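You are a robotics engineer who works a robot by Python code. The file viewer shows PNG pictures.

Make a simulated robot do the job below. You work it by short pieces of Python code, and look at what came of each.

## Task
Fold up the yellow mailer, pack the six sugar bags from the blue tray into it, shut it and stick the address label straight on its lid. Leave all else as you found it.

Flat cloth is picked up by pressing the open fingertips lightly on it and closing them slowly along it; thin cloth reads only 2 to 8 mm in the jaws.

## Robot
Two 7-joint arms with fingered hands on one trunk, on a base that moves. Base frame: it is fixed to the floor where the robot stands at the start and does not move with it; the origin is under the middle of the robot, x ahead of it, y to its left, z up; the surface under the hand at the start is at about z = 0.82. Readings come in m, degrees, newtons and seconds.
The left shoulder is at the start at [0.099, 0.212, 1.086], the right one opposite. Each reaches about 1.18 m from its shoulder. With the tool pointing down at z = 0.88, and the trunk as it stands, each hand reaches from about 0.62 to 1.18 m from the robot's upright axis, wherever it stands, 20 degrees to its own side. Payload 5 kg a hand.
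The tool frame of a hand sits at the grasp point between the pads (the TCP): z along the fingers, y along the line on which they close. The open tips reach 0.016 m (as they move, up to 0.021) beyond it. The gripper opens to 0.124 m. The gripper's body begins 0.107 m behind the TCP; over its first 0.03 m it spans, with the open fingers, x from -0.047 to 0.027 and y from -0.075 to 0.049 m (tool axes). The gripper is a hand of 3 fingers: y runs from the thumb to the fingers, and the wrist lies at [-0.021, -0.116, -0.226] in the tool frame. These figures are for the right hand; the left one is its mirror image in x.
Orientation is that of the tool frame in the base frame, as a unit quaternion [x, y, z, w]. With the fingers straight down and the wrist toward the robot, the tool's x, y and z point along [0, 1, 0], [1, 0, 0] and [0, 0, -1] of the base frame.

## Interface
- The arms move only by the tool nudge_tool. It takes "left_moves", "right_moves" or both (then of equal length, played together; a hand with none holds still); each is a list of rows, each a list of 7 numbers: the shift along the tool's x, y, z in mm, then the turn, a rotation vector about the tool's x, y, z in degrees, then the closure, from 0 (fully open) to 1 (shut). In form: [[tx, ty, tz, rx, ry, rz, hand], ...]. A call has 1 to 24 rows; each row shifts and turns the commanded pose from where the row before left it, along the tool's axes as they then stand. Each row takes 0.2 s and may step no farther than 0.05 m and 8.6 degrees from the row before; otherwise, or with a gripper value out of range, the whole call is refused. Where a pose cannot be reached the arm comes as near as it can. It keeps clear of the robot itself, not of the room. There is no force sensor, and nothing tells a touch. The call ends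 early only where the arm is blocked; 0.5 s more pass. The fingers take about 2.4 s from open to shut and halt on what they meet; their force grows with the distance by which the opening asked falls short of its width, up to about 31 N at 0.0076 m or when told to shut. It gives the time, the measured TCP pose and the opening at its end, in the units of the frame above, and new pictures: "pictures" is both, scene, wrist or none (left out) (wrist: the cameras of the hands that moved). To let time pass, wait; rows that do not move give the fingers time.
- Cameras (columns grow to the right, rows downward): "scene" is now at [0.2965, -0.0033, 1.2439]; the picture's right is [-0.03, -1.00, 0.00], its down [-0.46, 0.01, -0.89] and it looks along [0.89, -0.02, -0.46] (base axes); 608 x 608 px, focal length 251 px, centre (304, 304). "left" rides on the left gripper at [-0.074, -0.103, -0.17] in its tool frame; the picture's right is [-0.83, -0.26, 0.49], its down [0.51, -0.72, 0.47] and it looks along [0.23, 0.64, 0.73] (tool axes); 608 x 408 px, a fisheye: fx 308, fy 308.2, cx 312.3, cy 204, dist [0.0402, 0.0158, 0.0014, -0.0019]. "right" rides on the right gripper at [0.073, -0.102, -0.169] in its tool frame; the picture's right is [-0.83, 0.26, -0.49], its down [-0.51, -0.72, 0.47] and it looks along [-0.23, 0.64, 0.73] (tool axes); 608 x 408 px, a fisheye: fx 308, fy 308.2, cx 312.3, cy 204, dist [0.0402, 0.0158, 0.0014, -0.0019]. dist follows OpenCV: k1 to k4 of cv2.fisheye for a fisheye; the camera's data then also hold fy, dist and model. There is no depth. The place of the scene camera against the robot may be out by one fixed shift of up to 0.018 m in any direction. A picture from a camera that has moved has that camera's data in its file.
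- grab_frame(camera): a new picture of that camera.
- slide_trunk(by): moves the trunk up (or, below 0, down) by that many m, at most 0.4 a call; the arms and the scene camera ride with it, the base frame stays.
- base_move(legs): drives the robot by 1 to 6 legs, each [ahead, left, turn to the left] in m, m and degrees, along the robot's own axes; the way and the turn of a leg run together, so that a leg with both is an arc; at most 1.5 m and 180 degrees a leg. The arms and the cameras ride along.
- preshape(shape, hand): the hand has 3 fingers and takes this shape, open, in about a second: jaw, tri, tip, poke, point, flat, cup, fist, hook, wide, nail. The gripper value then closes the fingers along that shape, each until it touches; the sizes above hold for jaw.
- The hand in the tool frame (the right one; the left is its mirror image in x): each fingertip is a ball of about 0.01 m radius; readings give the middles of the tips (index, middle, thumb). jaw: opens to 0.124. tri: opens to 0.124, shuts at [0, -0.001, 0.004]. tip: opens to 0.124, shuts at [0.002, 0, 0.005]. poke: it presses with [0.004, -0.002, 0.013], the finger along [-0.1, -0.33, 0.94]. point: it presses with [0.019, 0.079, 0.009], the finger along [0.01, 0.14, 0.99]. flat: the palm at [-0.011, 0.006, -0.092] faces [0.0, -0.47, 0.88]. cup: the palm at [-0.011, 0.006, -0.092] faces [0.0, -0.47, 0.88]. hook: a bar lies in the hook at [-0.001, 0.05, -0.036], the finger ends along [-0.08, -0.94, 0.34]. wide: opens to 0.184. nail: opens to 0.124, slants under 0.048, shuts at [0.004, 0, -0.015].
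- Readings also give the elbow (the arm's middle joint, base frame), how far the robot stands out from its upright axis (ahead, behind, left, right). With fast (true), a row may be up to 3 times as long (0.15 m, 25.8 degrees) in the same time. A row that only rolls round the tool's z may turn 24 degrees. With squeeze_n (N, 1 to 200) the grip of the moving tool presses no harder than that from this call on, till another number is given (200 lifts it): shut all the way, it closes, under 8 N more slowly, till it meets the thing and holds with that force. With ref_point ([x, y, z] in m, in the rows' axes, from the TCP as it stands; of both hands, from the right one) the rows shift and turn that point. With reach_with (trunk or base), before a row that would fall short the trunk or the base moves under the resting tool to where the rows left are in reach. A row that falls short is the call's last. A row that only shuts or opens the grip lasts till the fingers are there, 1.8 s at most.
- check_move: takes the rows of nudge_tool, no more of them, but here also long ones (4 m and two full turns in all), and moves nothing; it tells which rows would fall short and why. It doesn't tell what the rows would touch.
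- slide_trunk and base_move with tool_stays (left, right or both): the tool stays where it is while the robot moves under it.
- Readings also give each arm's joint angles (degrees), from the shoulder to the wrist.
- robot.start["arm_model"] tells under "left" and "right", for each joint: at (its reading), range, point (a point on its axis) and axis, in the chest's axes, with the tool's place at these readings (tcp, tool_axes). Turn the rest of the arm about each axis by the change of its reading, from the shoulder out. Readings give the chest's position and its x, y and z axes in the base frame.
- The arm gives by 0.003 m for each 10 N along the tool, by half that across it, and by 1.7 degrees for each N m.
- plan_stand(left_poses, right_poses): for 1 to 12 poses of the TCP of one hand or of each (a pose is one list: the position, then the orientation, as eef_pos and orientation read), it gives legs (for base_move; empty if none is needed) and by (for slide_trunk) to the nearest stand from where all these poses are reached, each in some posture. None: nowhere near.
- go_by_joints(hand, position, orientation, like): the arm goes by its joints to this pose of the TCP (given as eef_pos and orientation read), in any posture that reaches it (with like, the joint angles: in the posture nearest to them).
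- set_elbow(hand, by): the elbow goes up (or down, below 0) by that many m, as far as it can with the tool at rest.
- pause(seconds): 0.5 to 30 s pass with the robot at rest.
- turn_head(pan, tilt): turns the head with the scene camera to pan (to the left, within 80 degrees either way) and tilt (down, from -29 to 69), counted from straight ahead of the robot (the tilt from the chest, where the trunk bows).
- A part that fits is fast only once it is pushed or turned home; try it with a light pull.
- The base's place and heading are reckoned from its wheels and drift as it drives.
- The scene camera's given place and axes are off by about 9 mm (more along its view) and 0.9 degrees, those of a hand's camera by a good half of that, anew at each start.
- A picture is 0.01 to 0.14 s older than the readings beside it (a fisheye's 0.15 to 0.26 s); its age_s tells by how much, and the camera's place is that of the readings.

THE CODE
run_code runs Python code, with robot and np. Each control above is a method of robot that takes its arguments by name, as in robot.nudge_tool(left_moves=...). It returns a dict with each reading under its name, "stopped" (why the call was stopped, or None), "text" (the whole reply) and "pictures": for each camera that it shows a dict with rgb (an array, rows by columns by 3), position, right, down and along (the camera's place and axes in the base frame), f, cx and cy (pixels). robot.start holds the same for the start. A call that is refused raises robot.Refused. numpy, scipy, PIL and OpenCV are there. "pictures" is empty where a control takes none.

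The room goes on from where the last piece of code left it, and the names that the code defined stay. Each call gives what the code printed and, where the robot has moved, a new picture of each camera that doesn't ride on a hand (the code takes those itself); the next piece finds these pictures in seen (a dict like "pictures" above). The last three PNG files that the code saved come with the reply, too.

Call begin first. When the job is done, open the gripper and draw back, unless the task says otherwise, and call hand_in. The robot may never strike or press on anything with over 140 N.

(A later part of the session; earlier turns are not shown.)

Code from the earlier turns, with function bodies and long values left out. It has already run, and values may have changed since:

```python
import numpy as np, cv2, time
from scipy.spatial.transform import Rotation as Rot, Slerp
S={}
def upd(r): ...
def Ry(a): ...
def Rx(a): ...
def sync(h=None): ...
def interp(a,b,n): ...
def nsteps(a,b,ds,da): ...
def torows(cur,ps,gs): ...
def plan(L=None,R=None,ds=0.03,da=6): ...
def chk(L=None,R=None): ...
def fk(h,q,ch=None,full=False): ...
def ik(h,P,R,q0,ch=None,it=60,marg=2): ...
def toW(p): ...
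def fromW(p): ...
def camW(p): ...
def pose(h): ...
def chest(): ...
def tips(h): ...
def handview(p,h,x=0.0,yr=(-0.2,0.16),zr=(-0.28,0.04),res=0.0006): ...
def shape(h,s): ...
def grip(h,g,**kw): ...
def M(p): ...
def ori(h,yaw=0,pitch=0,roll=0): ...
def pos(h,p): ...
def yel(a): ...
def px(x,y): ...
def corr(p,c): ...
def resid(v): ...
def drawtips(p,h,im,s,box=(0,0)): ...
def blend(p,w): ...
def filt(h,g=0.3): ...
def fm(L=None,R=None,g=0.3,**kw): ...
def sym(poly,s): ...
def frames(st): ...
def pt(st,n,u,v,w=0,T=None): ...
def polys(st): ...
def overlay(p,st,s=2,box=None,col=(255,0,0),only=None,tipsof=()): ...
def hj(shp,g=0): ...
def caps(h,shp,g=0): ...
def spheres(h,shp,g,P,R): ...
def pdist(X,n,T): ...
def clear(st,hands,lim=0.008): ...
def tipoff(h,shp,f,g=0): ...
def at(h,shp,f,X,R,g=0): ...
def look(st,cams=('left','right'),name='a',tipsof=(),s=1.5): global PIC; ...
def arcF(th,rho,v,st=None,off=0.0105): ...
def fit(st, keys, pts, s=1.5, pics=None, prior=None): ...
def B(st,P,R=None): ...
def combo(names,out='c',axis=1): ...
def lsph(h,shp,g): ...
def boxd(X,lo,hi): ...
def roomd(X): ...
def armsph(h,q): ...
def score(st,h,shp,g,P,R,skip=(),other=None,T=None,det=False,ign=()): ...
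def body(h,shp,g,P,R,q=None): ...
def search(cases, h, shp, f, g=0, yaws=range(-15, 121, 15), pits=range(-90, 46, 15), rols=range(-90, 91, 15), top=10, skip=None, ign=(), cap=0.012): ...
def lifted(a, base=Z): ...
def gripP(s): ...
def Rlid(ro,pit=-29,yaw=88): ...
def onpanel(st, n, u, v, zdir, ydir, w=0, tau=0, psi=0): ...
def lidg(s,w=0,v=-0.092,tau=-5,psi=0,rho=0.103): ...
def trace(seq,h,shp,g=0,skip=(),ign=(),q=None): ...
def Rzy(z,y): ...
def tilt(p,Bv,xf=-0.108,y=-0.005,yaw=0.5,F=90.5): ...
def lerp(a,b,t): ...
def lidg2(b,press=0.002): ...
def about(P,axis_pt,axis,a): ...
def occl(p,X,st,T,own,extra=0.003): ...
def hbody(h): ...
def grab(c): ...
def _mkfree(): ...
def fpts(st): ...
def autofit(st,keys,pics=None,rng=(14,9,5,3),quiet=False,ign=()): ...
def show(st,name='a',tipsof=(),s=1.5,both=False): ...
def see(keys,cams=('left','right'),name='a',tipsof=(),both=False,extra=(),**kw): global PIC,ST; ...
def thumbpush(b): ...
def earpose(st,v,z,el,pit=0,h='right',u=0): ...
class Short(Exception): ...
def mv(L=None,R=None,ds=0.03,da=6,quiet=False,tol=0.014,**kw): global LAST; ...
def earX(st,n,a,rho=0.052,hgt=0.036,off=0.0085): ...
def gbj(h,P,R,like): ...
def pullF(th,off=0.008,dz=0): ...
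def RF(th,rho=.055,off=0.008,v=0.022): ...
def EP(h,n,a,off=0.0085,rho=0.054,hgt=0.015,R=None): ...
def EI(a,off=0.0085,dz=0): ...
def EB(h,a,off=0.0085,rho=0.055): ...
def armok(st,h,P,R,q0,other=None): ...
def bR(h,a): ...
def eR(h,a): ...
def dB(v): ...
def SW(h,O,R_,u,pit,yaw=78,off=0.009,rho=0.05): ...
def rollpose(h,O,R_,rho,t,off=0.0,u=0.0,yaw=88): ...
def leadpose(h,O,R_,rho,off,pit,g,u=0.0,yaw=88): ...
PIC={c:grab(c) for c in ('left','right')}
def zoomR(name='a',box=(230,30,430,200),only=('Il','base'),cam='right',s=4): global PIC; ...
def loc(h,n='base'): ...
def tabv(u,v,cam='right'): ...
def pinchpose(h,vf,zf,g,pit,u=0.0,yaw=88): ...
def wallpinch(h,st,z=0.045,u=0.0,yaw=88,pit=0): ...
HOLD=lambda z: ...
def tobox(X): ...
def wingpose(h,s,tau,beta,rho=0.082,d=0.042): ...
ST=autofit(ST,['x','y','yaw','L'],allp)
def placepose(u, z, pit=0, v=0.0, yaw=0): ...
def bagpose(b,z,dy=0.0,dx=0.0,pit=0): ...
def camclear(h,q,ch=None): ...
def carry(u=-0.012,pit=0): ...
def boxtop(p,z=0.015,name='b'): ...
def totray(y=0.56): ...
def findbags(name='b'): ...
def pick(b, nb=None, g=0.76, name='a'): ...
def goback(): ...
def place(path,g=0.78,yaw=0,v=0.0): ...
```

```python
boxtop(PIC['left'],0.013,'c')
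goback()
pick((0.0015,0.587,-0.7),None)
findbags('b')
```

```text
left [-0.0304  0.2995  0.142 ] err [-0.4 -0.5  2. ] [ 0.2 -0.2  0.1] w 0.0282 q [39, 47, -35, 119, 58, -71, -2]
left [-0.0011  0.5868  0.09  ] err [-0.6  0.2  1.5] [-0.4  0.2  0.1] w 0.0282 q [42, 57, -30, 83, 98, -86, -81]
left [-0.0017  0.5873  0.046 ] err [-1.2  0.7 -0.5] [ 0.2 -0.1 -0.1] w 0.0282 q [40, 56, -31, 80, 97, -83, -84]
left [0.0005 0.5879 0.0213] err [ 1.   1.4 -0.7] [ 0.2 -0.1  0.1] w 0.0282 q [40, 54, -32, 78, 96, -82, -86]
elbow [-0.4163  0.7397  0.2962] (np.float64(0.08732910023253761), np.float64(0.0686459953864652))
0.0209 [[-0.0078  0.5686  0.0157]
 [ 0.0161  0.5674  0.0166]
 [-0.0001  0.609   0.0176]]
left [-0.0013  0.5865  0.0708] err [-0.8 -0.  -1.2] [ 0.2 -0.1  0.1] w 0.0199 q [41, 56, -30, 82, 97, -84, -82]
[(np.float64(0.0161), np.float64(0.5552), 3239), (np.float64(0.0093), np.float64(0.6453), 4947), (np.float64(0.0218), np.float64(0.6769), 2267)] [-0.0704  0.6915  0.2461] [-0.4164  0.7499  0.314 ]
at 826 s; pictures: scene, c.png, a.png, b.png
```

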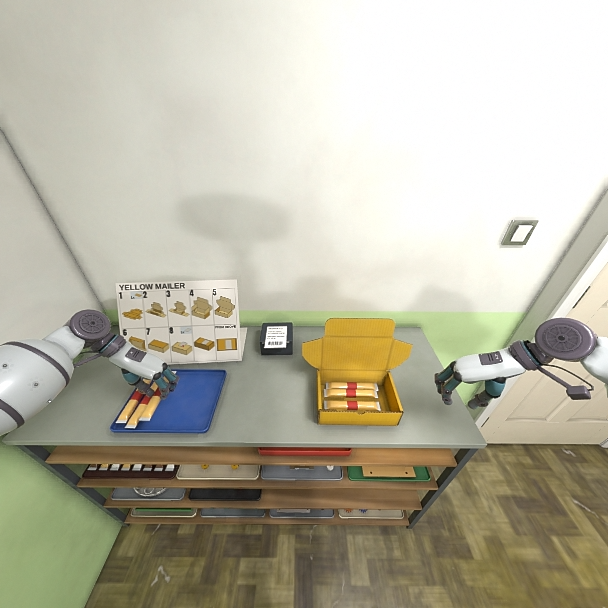

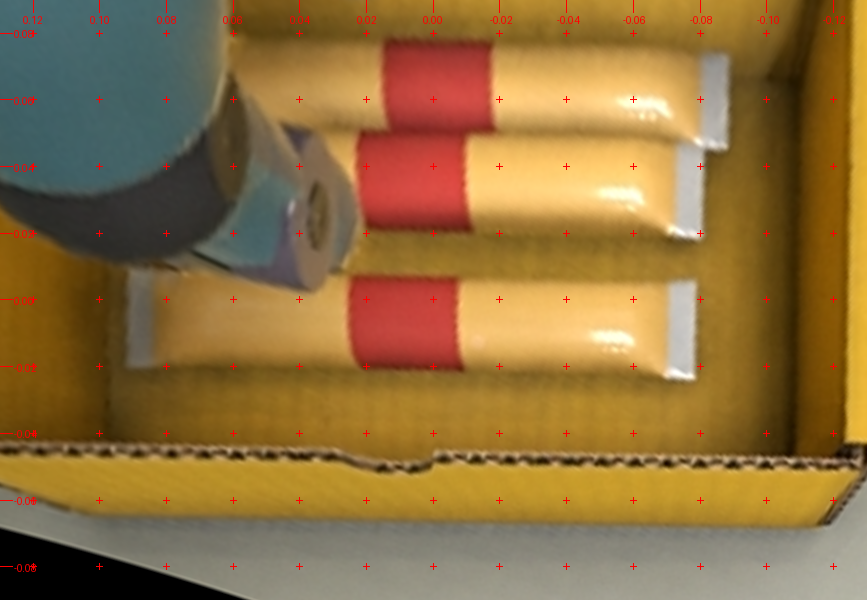

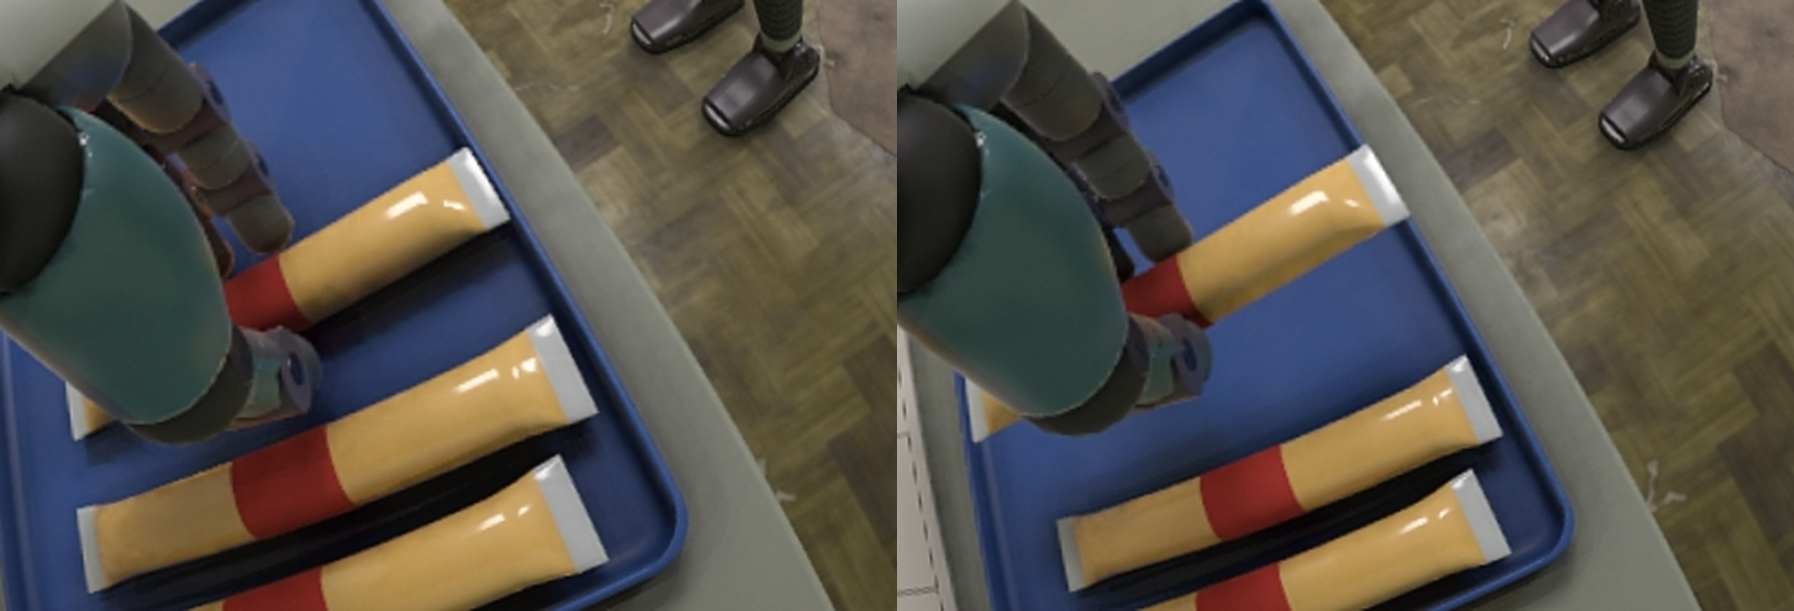

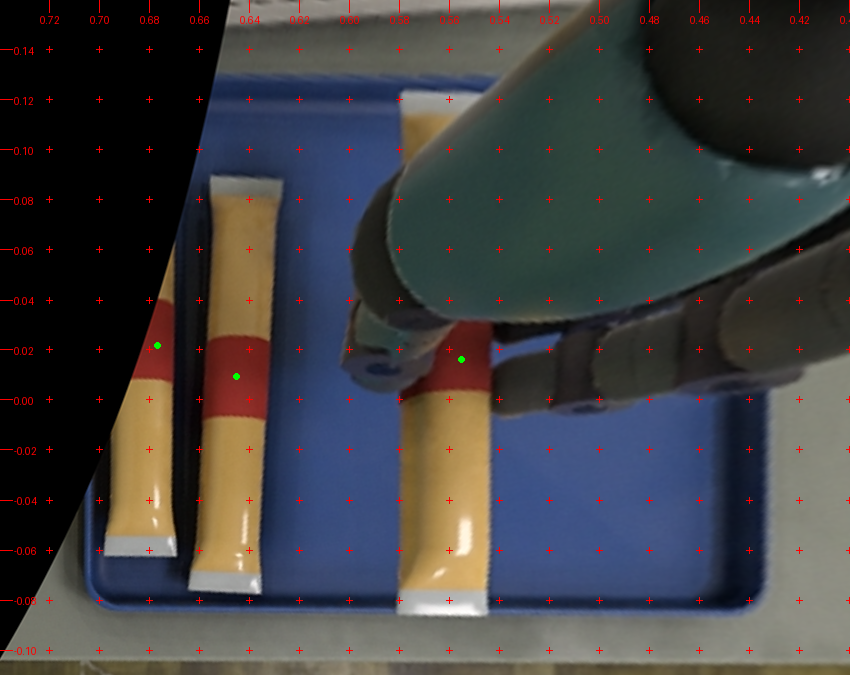

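```python
for a in ((0.036,0.043,-32),(0.038,0.044,-36)):
    print(a,[clear(ST,{'left':('jaw',g,*placepose(*a))},0.009) for g in (0.84,0.78)], armok(ST,'left',*placepose(*a),[36,9,-59,100,-21,-78,61]))
place([(0.036,0.043,-34)],g=0.78)
boxtop(PIC['left'],0.02,'c')
```

```text
(0.036, 0.043, -32) [['l.m2-B 8', 'l.m2-L 8'], ['l.m2-B 4', 'l.m2-L 4']] (array([ 36.1517,  10.224 , -61.6855,  99.6264, -35.2905, -71.1869,  68.54  ]), np.float64(0.0001461224378302832), np.float64(0.1047322207263796))
(0.038, 0.044, -36) [['l.i3-B 8', 'l.m2-L 8'], ['l.i3-B 4', 'l.m2-L 5']] (array([ 35.5783,  10.575 , -62.6764,  98.9044, -40.3665, -69.4384,  71.6001]), np.float64(2.267411437803828e-06), np.float64(0.10048467075372235))
left [-0.0004 -0.0029  0.1166] err [ 0.1 -0.  -2.1] [ 0.1 -0.1 -0. ] w 0.0203 q [36, 11, -63, 110, -36, -79, 64]
left [ 0.0394 -0.0031  0.0581] err [-1.1  0.7 -0.6] [0.2 0.  0. ] w 0.0203 q [37, 11, -63, 101, -36, -72, 70]
left [ 0.0402 -0.0035  0.0482] err [-0.3  0.2  1.5] [ 0.1  0.  -0. ] w 0.0203 q [36, 11, -63, 100, -37, -71, 71]
[[ 0.0517 -0.008   0.0534]
 [ 0.0527  0.0152  0.0542]
 [ 0.0179 -0.0006  0.0325]]
left [-0.0019 -0.0035  0.1293] err [-0.5 -0.7 -0.2] [ 0.1  0.4 -0.1] w 0.0271 q [42, 5, -52, 108, -5, -97, 50]
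{'x': 0.0062, 'y': -0.0032, 'yaw': -1.4} n 502 med px 0.60 weak: []
at 840 s; pictures: scene, a.png, c.png
```

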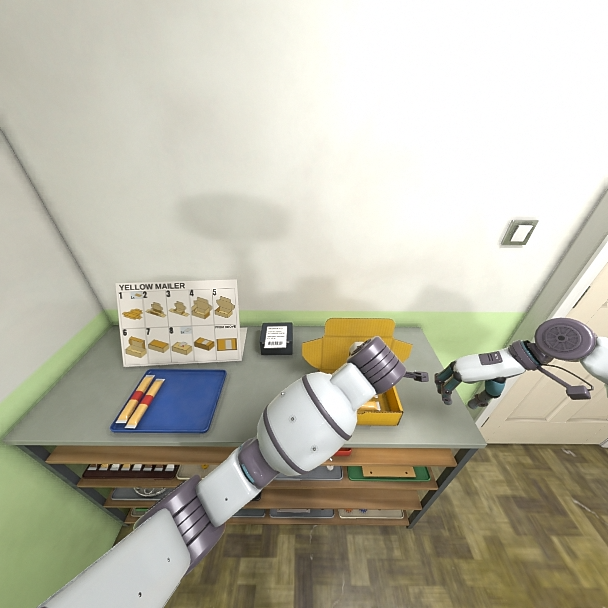

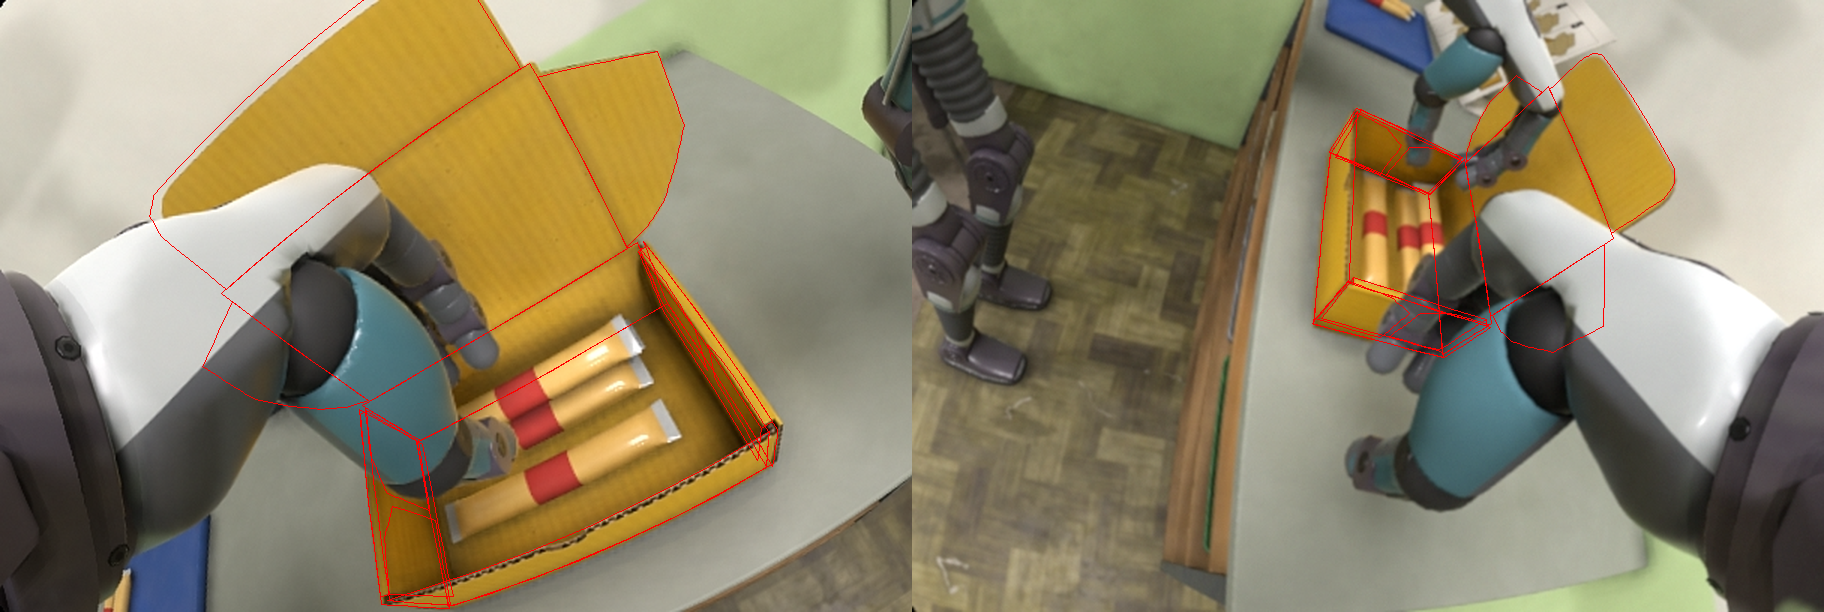

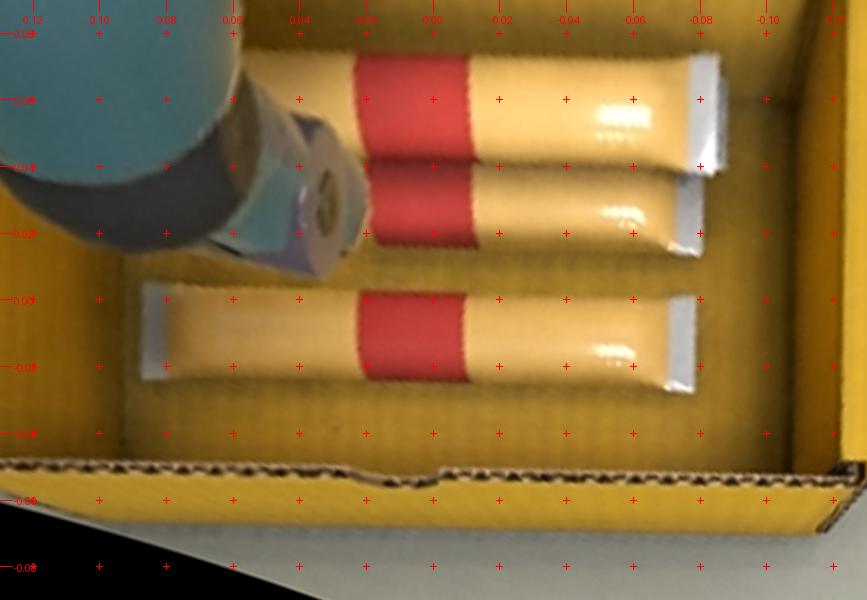

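```python
goback()
pick((0.006,0.6455,-2.8),0.038)
findbags('b')
```

```text
left [-0.0281  0.2989  0.1388] err [ 1.9 -1.1 -1.2] [-0.2 -0.2  0. ] w 0.0286 q [38, 46, -34, 118, 58, -71, -3]
left [0.0015 0.638  0.0888] err [-2.2 -0.6 -1.7] [-0.6  0.1  0.2] w 0.0286 q [42, 57, -28, 77, 99, -90, -88]
left [0.0029 0.64   0.0477] err [-0.7  1.5 -0.8] [-0.   0.   0.1] w 0.0286 q [42, 55, -28, 74, 97, -88, -91]
left [0.0021 0.6334 0.0203] err [-1.2  1.4 -1.7] [0.  0.  0.1] w 0.0288 q [41, 54, -29, 72, 96, -87, -92]
elbow [-0.4095  0.735   0.2978] (np.float64(0.08923351665362746), np.float64(0.06614270583981621))
0.0201 [[-0.0074  0.6153  0.0153]
 [ 0.0169  0.6147  0.0158]
 [ 0.0031  0.6561  0.0169]]
left [0.0025 0.6317 0.0716] err [-0.8 -0.3 -0.4] [ 0.1 -0.   0.1] w 0.0192 q [42, 56, -28, 76, 98, -89, -89]
[(np.float64(0.0223), np.float64(0.5991), 2872), (np.float64(0.0252), np.float64(0.6847), 5080)] [-0.0623  0.7393  0.2468] [-0.4119  0.7478  0.314 ]
at 854 s; pictures: scene, a.png, b.png
```

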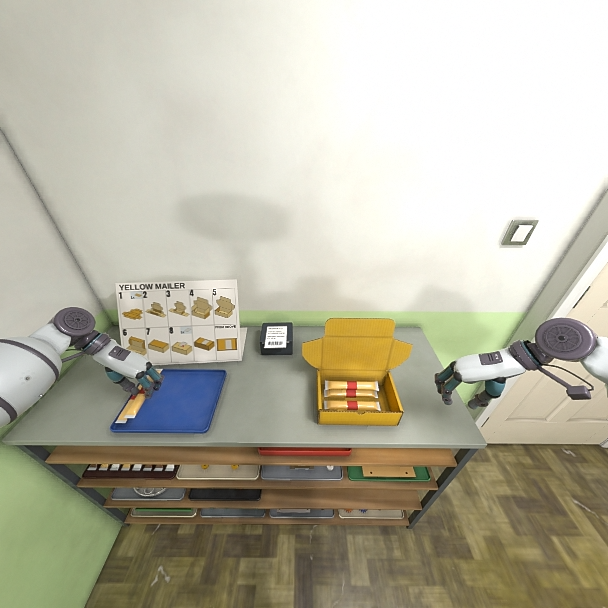

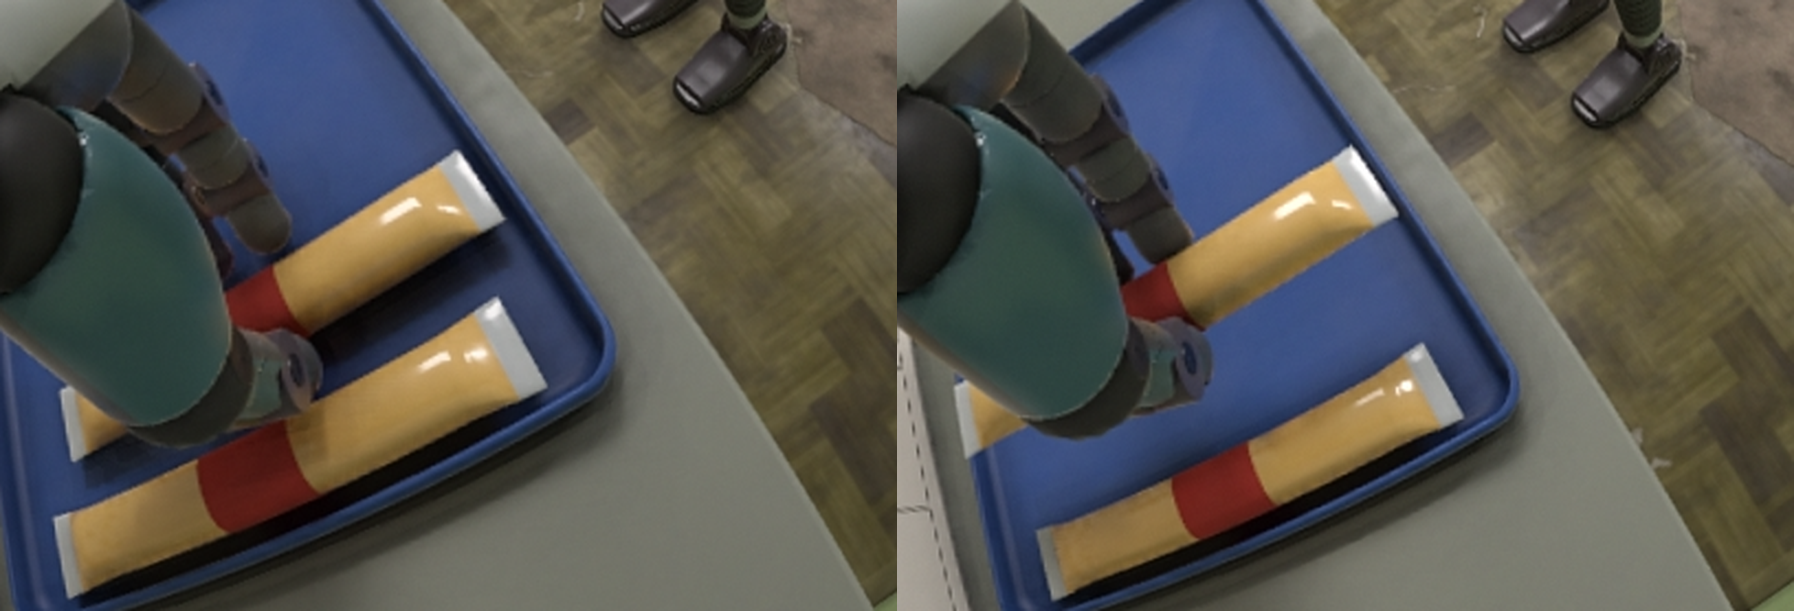

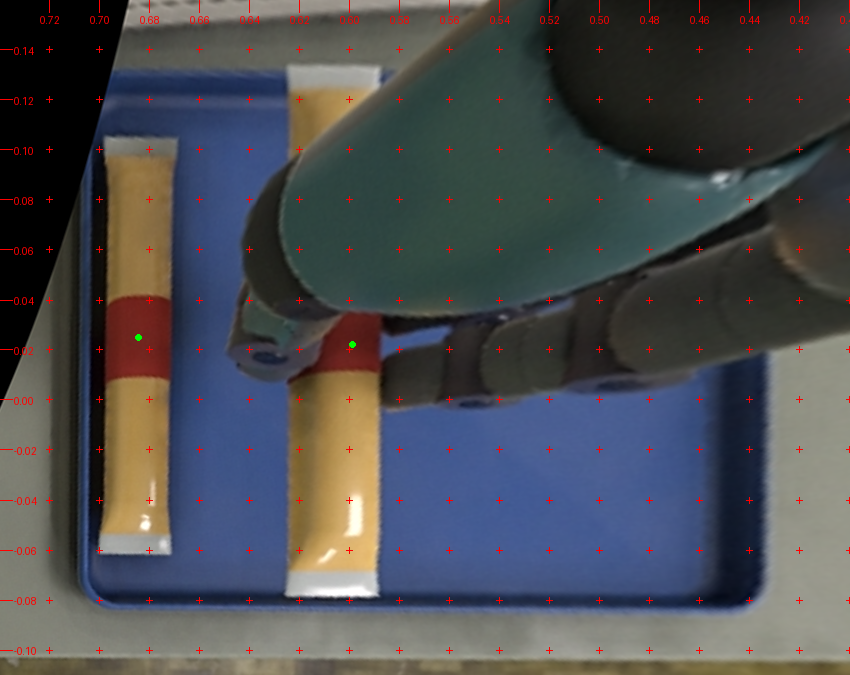

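```python
place([(0.003,0.039,-17)],g=0.79,yaw=2.5)
boxtop(PIC['left'],0.02,'c')
```

```text
left [-0.001  -0.0042  0.1181] err [-0.9 -1.1 -1.2] [0.2 0.2 0.1] w 0.0194 q [40, 8, -57, 110, -16, -89, 56]
left [ 0.0062 -0.0026  0.0529] err [-1.7  0.6 -2.4] [ 0.   0.2 -0.2] w 0.0194 q [38, 10, -59, 105, -17, -80, 58]
left [ 0.0078 -0.002   0.0424] err [-0.1  1.2 -0.9] [ 0.   0.2 -0.2] w 0.0194 q [37, 10, -59, 104, -17, -79, 58]
[[ 0.02   -0.0081  0.0423]
 [ 0.0211  0.016   0.0422]
 [-0.0185  0.0016  0.0318]]
left [-0.0017  0.0004  0.1268] err [ 0.5  3.4 -2.7] [ 0.2  0.1 -0. ] w 0.0256 q [43, 5, -52, 108, -5, -97, 51]
{'x': 0.0077, 'y': -0.003, 'yaw': -1.2} n 515 med px 0.59 weak: []
at 868 s; pictures: scene, a.png, c.png
```

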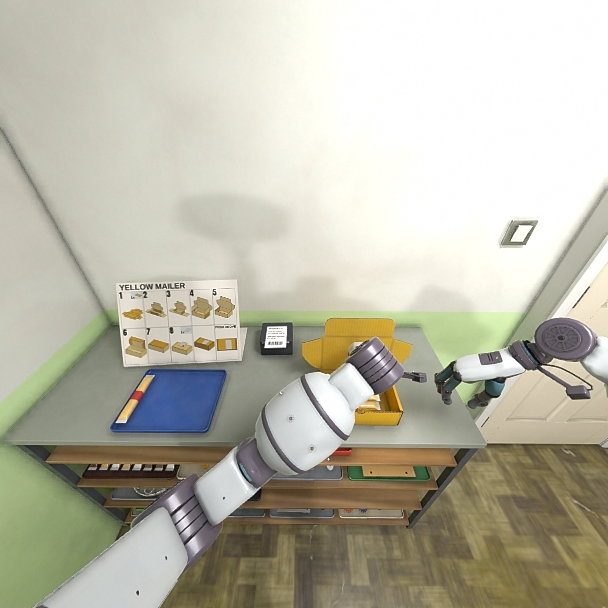

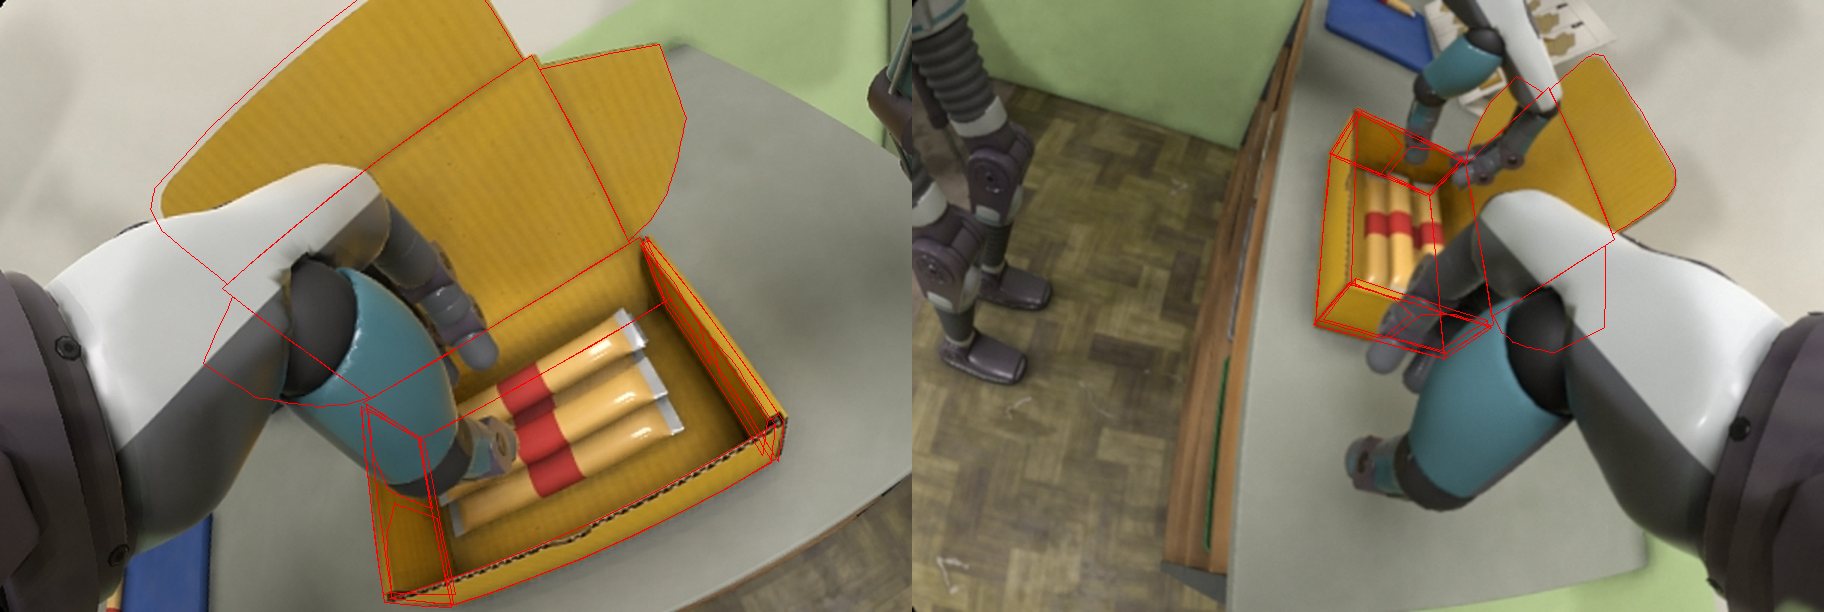

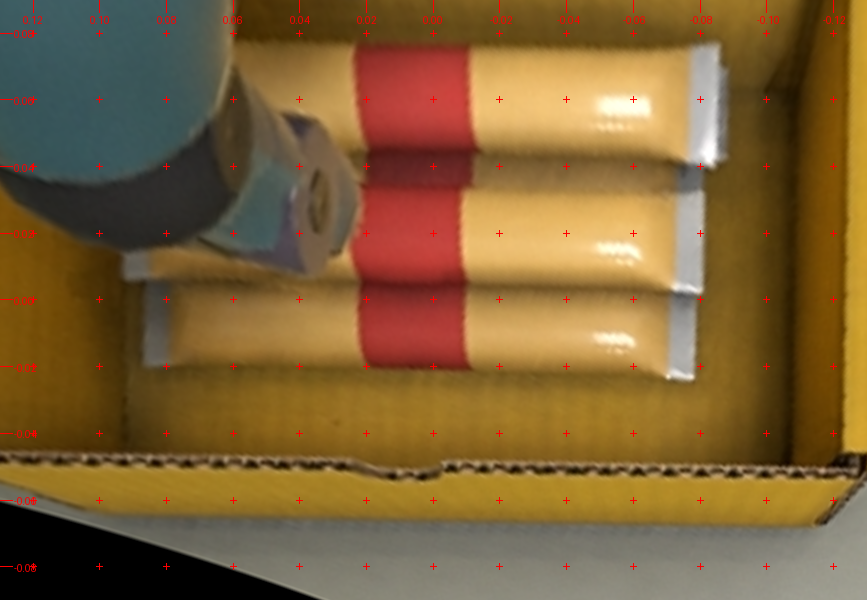

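```python
goback()
pick((0.0225,0.685,-0.7),0.029)
findbags('b')
```

```text
left [-0.0297  0.3005  0.1408] err [0.3 0.5 0.8] [-0.  -0.4 -0.1] w 0.0282 q [37, 45, -32, 118, 57, -72, -4]
left [0.0191 0.6739 0.0893] err [-1.3  0.4 -1.2] [-0.4 -0.2 -0.3] w 0.0282 q [45, 55, -26, 70, 97, -93, -91]
left [0.0207 0.6736 0.0472] err [ 0.4  0.2 -1.3] [-0.  -0.1  0.1] w 0.0282 q [44, 53, -27, 66, 95, -91, -94]
left [0.0192 0.6625 0.0213] err [-1.   0.1 -0.7] [0.  0.  0.1] w 0.0287 q [43, 52, -29, 66, 95, -88, -95]
elbow [-0.3966  0.7277  0.2995] (np.float64(0.08899595657298941), np.float64(0.06647779169040512))
0.0214 [[0.0116 0.6437 0.0169]
 [0.0338 0.6441 0.0168]
 [0.0196 0.6853 0.0171]]
left [0.02   0.6618 0.0714] err [-0.2 -0.6 -0.6] [ 0.1 -0.   0.1] w 0.0195 q [44, 55, -27, 70, 96, -91, -91]
[(np.float64(0.0393), np.float64(0.6311), 3190)] [-0.0485  0.7671  0.2467] [-0.3994  0.7413  0.3145]
at 883 s; pictures: scene, a.png, b.png
```

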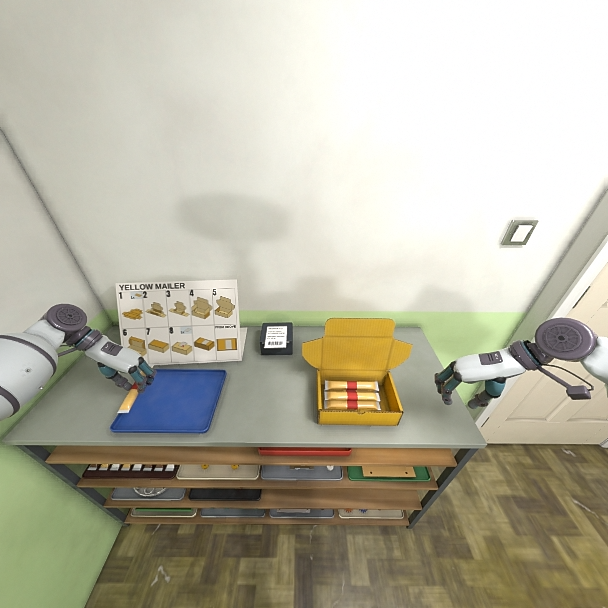

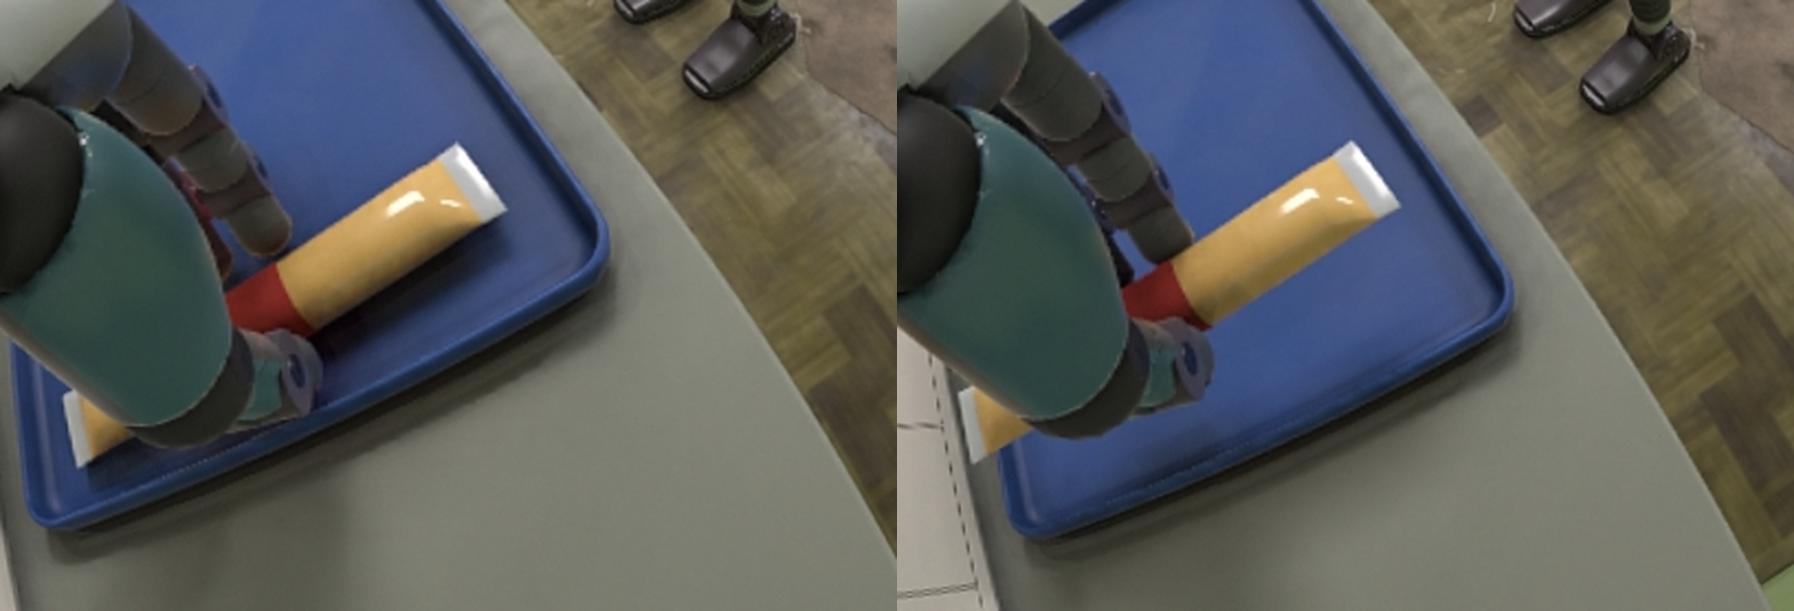

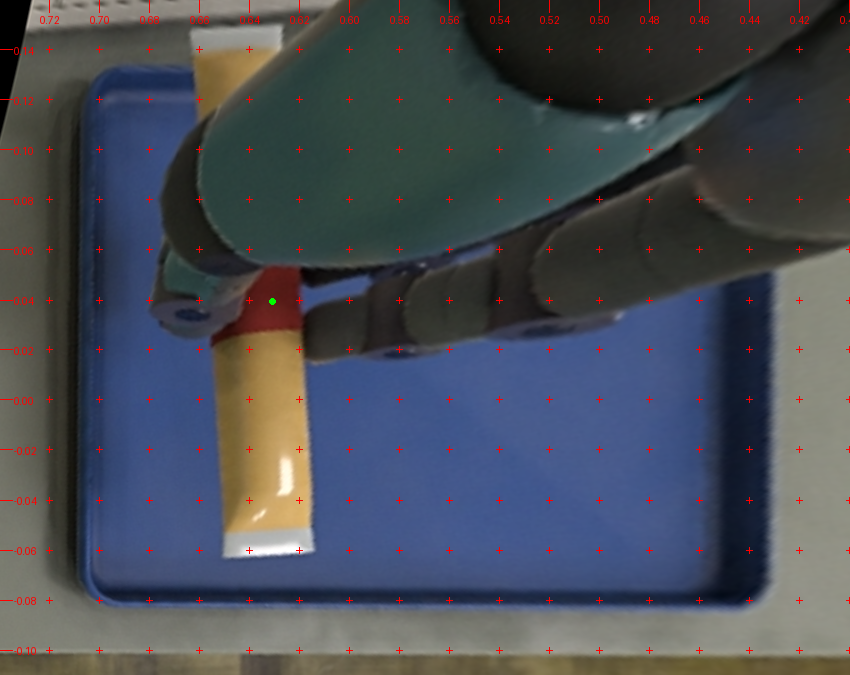

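```python
print([clear(ST,{'left':('jaw',g,*placepose(0.023,0.052,-19,0,4))},0.009) for g in (0.84,0.78)])
place([(0.023,0.052,-19)],g=0.79,yaw=4)
boxtop(PIC['left'],0.03,'c')
```

```text
[['l.m1-L 9'], ['l.m1-L 7']]
left [ 0.0044 -0.005   0.1193] err [ 3.1 -2.1  0. ] [-0.   0.2  0. ] w 0.0196 q [39, 8, -57, 110, -19, -88, 56]
left [ 0.0303 -0.0033  0.0676] err [ 1.1  0.  -0.7] [ 0.1 -0.1  0.1] w 0.0196 q [39, 10, -58, 104, -17, -78, 56]
left [ 0.0321 -0.0032  0.0549] err [ 2.8  0.2 -1.4] [ 0.1 -0.1  0.1] w 0.0197 q [38, 10, -58, 103, -18, -76, 57]
[[ 0.0428 -0.0099  0.0553]
 [ 0.0446  0.0147  0.0554]
 [ 0.0052  0.0001  0.0433]]
left [-0.0004 -0.0032  0.1298] err [ 0.3 -0.4  0.3] [-0.1  0.4 -0.1] w 0.0254 q [43, 4, -52, 107, -5, -97, 51]
{'x': 0.0079, 'y': -0.0031, 'yaw': -1.1} n 521 med px 0.61 weak: []
at 897 s; pictures: scene, a.png, c.png
```

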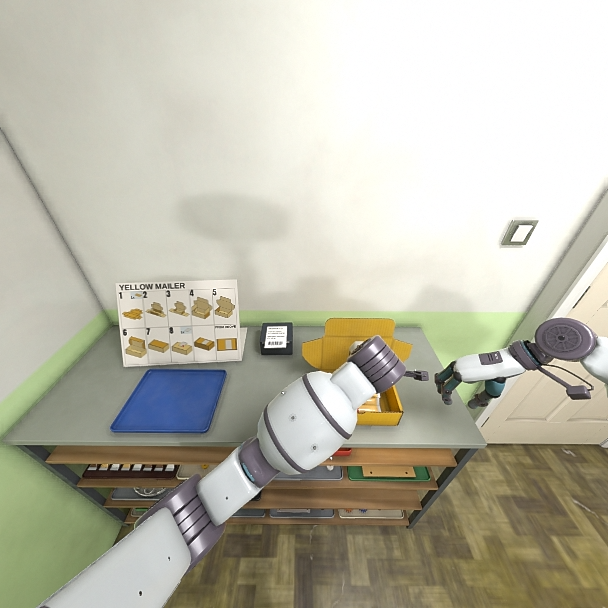

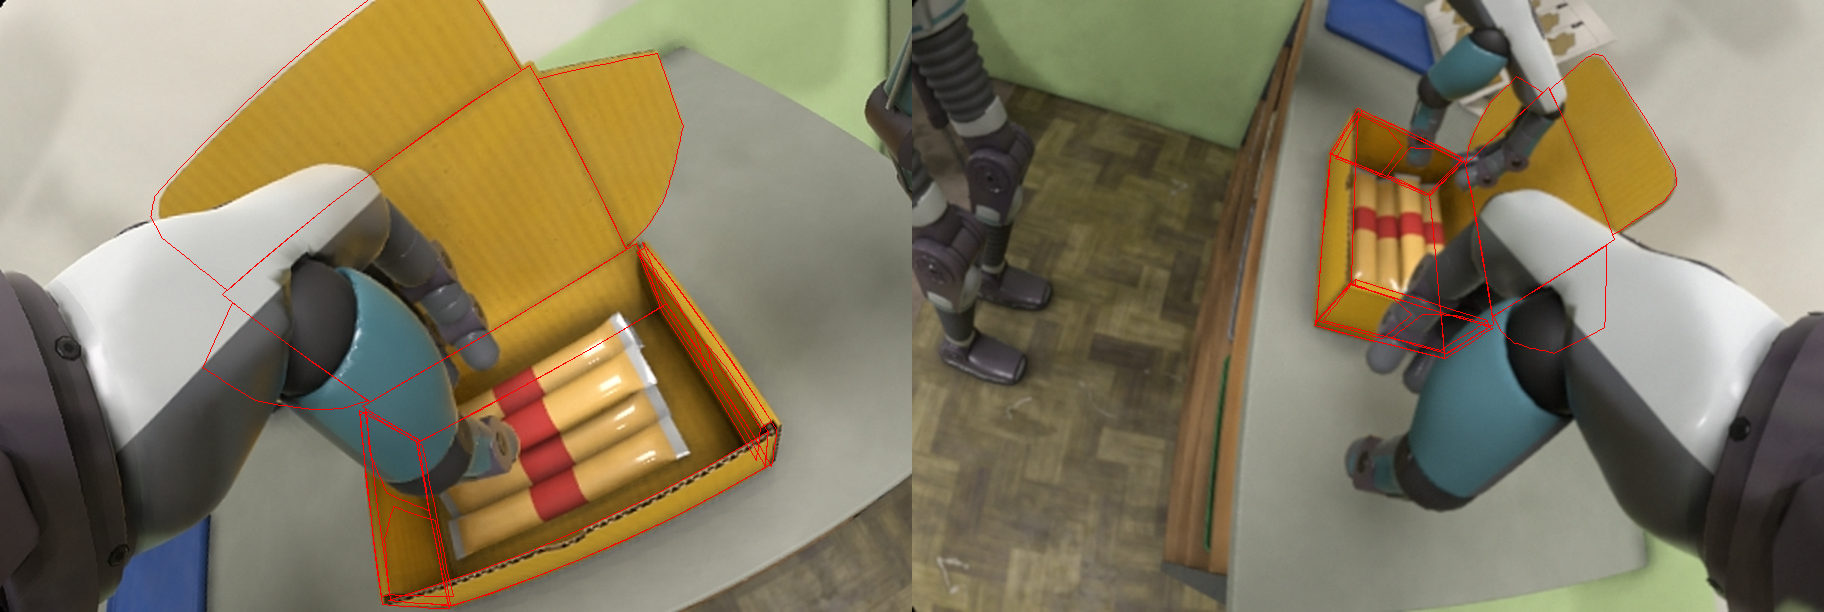

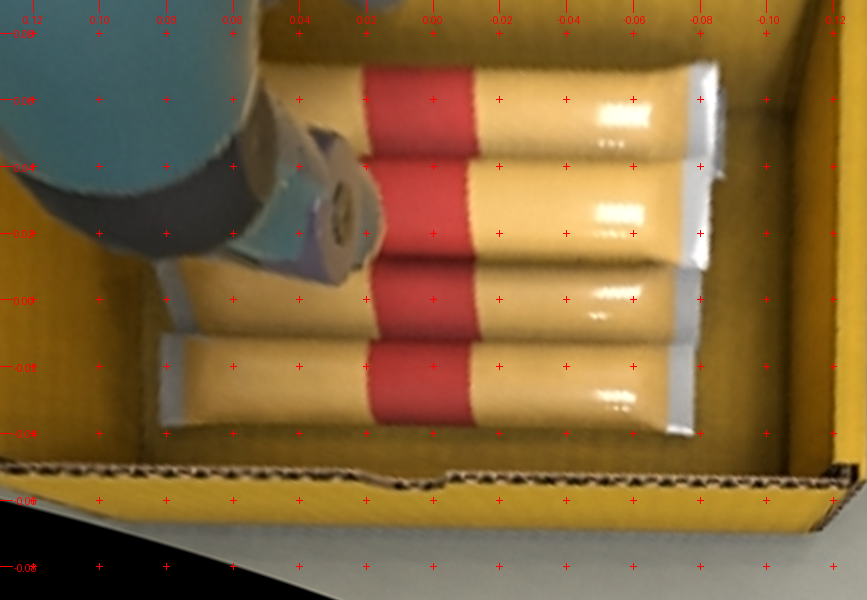

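```python
fm(L=[(np.array([-0.04,0.10,0.14]),ori('left',15,0),0.72),(np.array([-0.08,0.30,0.15]),ori('left',60,0))],ds=0.035)
def tuckpose(s,lead,t=0.048,v=-0.01,h='right'):
    T=frames(s)['T']; Rw=Rot.from_matrix(T[:3,:3]); R=Rw*Ry(-lead)*Rzy([-1,0,0],[0,0,-1])
    return pt(s,'T',0.2762+t,v)-R.apply([-0.002,-0.0005,0.005]),R
def mirq(q): return np.array(q,float)
cp,cR=chest()
OLD=(np.array([-0.6789,0.0,0.4186]),np.array([[0.8844,0.015,0.4665],[-0.0132,0.9999,-0.0071],[-0.4666,0.0001,0.8845]]))
stands={'old':OLD,'hi':(cp+[0,-0.15,0],cR),'hi-back':(cp+[-0.06,-0.15,0],cR)}
S0=dict(ST,x=0.008,y=0,yaw=0,T=0,L=0,Wl=0,Wr=0)
for nm,ch in stands.items():
    print('==',nm); q=np.array([50,40,-30,110,60,-70,0.])
    for T,lead in ((0,15),(30,0),(60,-10),(100,-20)):
        s=dict(S0,T=T,L=5); q,er=ik('right',*tuckpose(s,lead),q,ch); print('tuck',T,'%.4f'%er,q.round(),np.round(camclear('right',q,ch),3),'elb',fk('right',q,ch,True)[2][3].round(2))
    q=np.array([60,50,-30,90,120,-80,-140.])
    for W,tau,L,beta in ((0,10,5,20),(30,15,5,20),(60,10,5,15),(96,0,8,10),(96,0,42,35)):
        s=dict(S0,Wl=W,Wr=W,L=L,T=68); q,er=ik('left',*wingpose('left',s,tau,beta),q,ch); print('wing',W,L,'%.4f'%er,q.round(),np.round(camclear('left',q,ch),3),'elb',fk('left',q,ch,True)[2][3].round(2))
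```

```text
left [-0.082   0.2988  0.1492] err [-2.  -1.2 -0.8] [-0.1 -0.2  0.3] w 0.0321 q [36, 50, -33, 123, 65, -71, -11]
== old
tuck 0 0.0001 [ 81.  16. -40. 111.  11. -98.  43.] [-0.043  0.102] elb [-0.28 -0.32  0.15]
tuck 30 0.0000 [ 75.  20. -45. 120.  -2. -89.  48.] [-0.06   0.093] elb [-0.31 -0.36  0.12]
tuck 60 0.0000 [ 66.  25. -51. 124. -28. -74.  58.] [-0.085  0.072] elb [-0.38 -0.39  0.07]
tuck 100 0.0000 [ 55.  26. -55. 113. -78. -58.  91.] [-0.11   0.016] elb [-0.45 -0.4   0.02]
wing 0 5 0.0000 [  84.   30.  -36.   59.  122. -109. -164.] [0.015 0.11 ] elb [-0.29  0.43  0.2 ]
wing 30 5 0.0001 [  63.   43.  -27.   94.  116.  -66. -143.] [0.011 0.111] elb [-0.42  0.52  0.13]
wing 60 5 0.0001 [  53.   48.  -29.  113.   92.  -32. -119.] [-0.011  0.111] elb [-0.48  0.55  0.12]
wing 96 8 0.0000 [ 38.  25. -19. 123.  25. -34. -81.] [0.004 0.111] elb [-0.54  0.4  -0.02]
wing 96 42 0.0000 [ 29.  27. -20. 121.  24. -15. -86.] [-0.034  0.106] elb [-0.61  0.41 -0.02]
== hi
tuck 0 0.0002 [ 49.  19. -43. 119.   2. -93.  46.] [-0.054  0.097] elb [-0.3  -0.35  0.19]
tuck 30 0.0000 [ 42.  23. -49. 125. -15. -83.  52.] [-0.072  0.084] elb [-0.35 -0.38  0.17]
tuck 60 0.0001 [ 33.  27. -54. 124. -44. -67.  66.] [-0.096  0.056] elb [-0.42 -0.4   0.14]
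tuck 100 0.0000 [ 27.  26. -58. 107. -96. -62. 104.] [-0.111  0.01 ] elb [-0.46 -0.4   0.12]
wing 0 5 0.0000 [  52.   31.  -30.   67.  115. -107. -170.] [0.004 0.111] elb [-0.29  0.44  0.24]
wing 30 5 0.0000 [  29.   38.  -19.   97.  110.  -68. -151.] [-0.002  0.111] elb [-0.44  0.5   0.19]
wing 60 5 0.0000 [  15.   37.  -17.  113.   91.  -37. -136.] [-0.019  0.11 ] elb [-0.53  0.49  0.16]
wing 96 8 0.0000 [   3.   15.  -12.  120.   42.  -25. -114.] [-0.024  0.109] elb [-0.62  0.33  0.08]
wing 96 42 0.0002 [   3.   29.  -26.  115.   53.    4. -121.] [-0.064  0.091] elb [-0.62  0.43  0.12]
== hi-back
tuck 0 0.0001 [ 52.  17. -42. 110.   4. -88.  44.] [-0.055  0.096] elb [-0.33 -0.33  0.21]
tuck 30 0.0000 [ 45.  21. -46. 117. -13. -78.  51.] [-0.073  0.084] elb [-0.39 -0.36  0.18]
tuck 60 0.0001 [ 35.  24. -50. 117. -41. -62.  65.] [-0.096  0.056] elb [-0.46 -0.38  0.14]
tuck 100 0.0001 [ 29.  22. -53. 101. -97. -56. 108.] [-0.109  0.019] elb [-0.5  -0.37  0.12]
wing 0 5 0.0161 [  56.   23.  -21.   56.  104. -113. -170.] [0.008 0.111] elb [-0.31  0.38  0.25]
wing 30 5 0.0000 [  34.   27.  -10.   87.  100.  -79. -151.] [0.009 0.111] elb [-0.45  0.42  0.16]
wing 60 5 0.0001 [  19.   22.   -6.  105.   84.  -53. -139.] [-0.003  0.111] elb [-0.55  0.39  0.11]
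wing 96 8 0.0000 [   9.    6.   -7.  113.   50.  -31. -127.] [-0.021  0.109] elb [-0.63  0.26  0.06]
wing 96 42 0.0000 [  14.   34.  -35.  108.   80.   10. -140.] [-0.066  0.089] elb [-0.59  0.47  0.14]
at 900 s; pictures: scene
```

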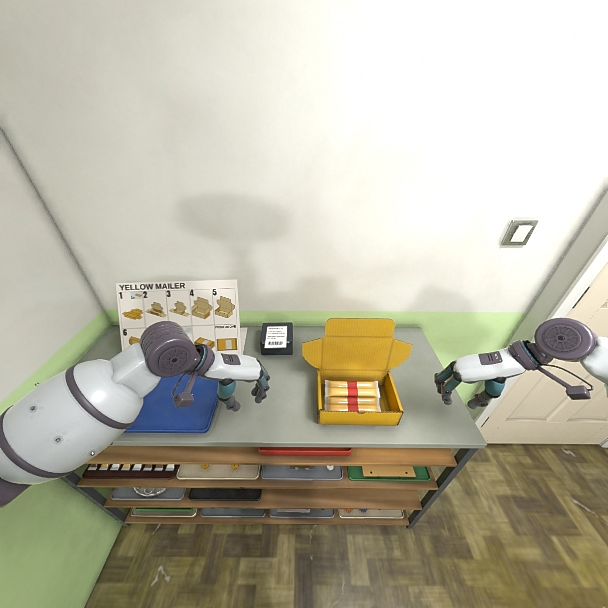

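```python
upd(robot.base_move(legs=[[-0.095,-0.15,0]])); sync()
fm(L=[(np.array([-0.10,0.22,0.27]),ori('left',65,-15))],R=[(np.array([-0.10,-0.26,0.27]),ori('right',65,-15))],ds=0.035)
upd(robot.slide_trunk(by=-0.12)); sync(); print(chest(),pose('left')[0],pose('right')[0])
fm(L=[(np.array([-0.07,0.22,0.15]),ori('left',65,0))],R=[(np.array([-0.07,-0.24,0.15]),ori('right',70,0))],ds=0.03)
see(['x','y','yaw','L'],('left','right'),'a',extra=('scene',))
print(toW(S['left_elbow']),toW(S['right_elbow']))
```

```text
left [-0.0994  0.2204  0.2688] err [ 0.6  0.4 -1.2] [ 0.1  0.1 -0.3] w 0.0321 q [40, 54, -20, 113, 90, -68, -31]
right [-0.0991 -0.2598  0.272 ] err [0.9 0.2 2. ] [ 0.1 -0.1 -0.2] w 0.0348 q [45, 60, -29, 110, 98, -62, -36]
(array([-0.6543,  0.0007,  0.4196]), array([[ 0.885 ,  0.0166,  0.4653],
       [-0.0147,  0.9999, -0.0077],
       [-0.4654,  0.    ,  0.8851]])) [-0.0998  0.2194  0.1513] [-0.098  -0.2602  0.1518]
left [-0.068   0.2205  0.149 ] err [ 2.   0.5 -1. ] [-0.   0.1  0.1] w 0.0321 q [65, 53, -26, 116, 83, -82, -20]
right [-0.0694 -0.2397  0.1462] err [ 0.6  0.3 -3.8] [ 0.  -0.  -0.3] w 0.0348 q [68, 52, -29, 113, 87, -83, -28]
{'x': 0.0087, 'y': -0.0077, 'yaw': -0.8, 'L': -2.5} n 730 med px 0.50 weak: []
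[-0.419   0.5813  0.1888] [-0.4275 -0.5845  0.1953]
at 908 s; pictures: scene, a.png
```

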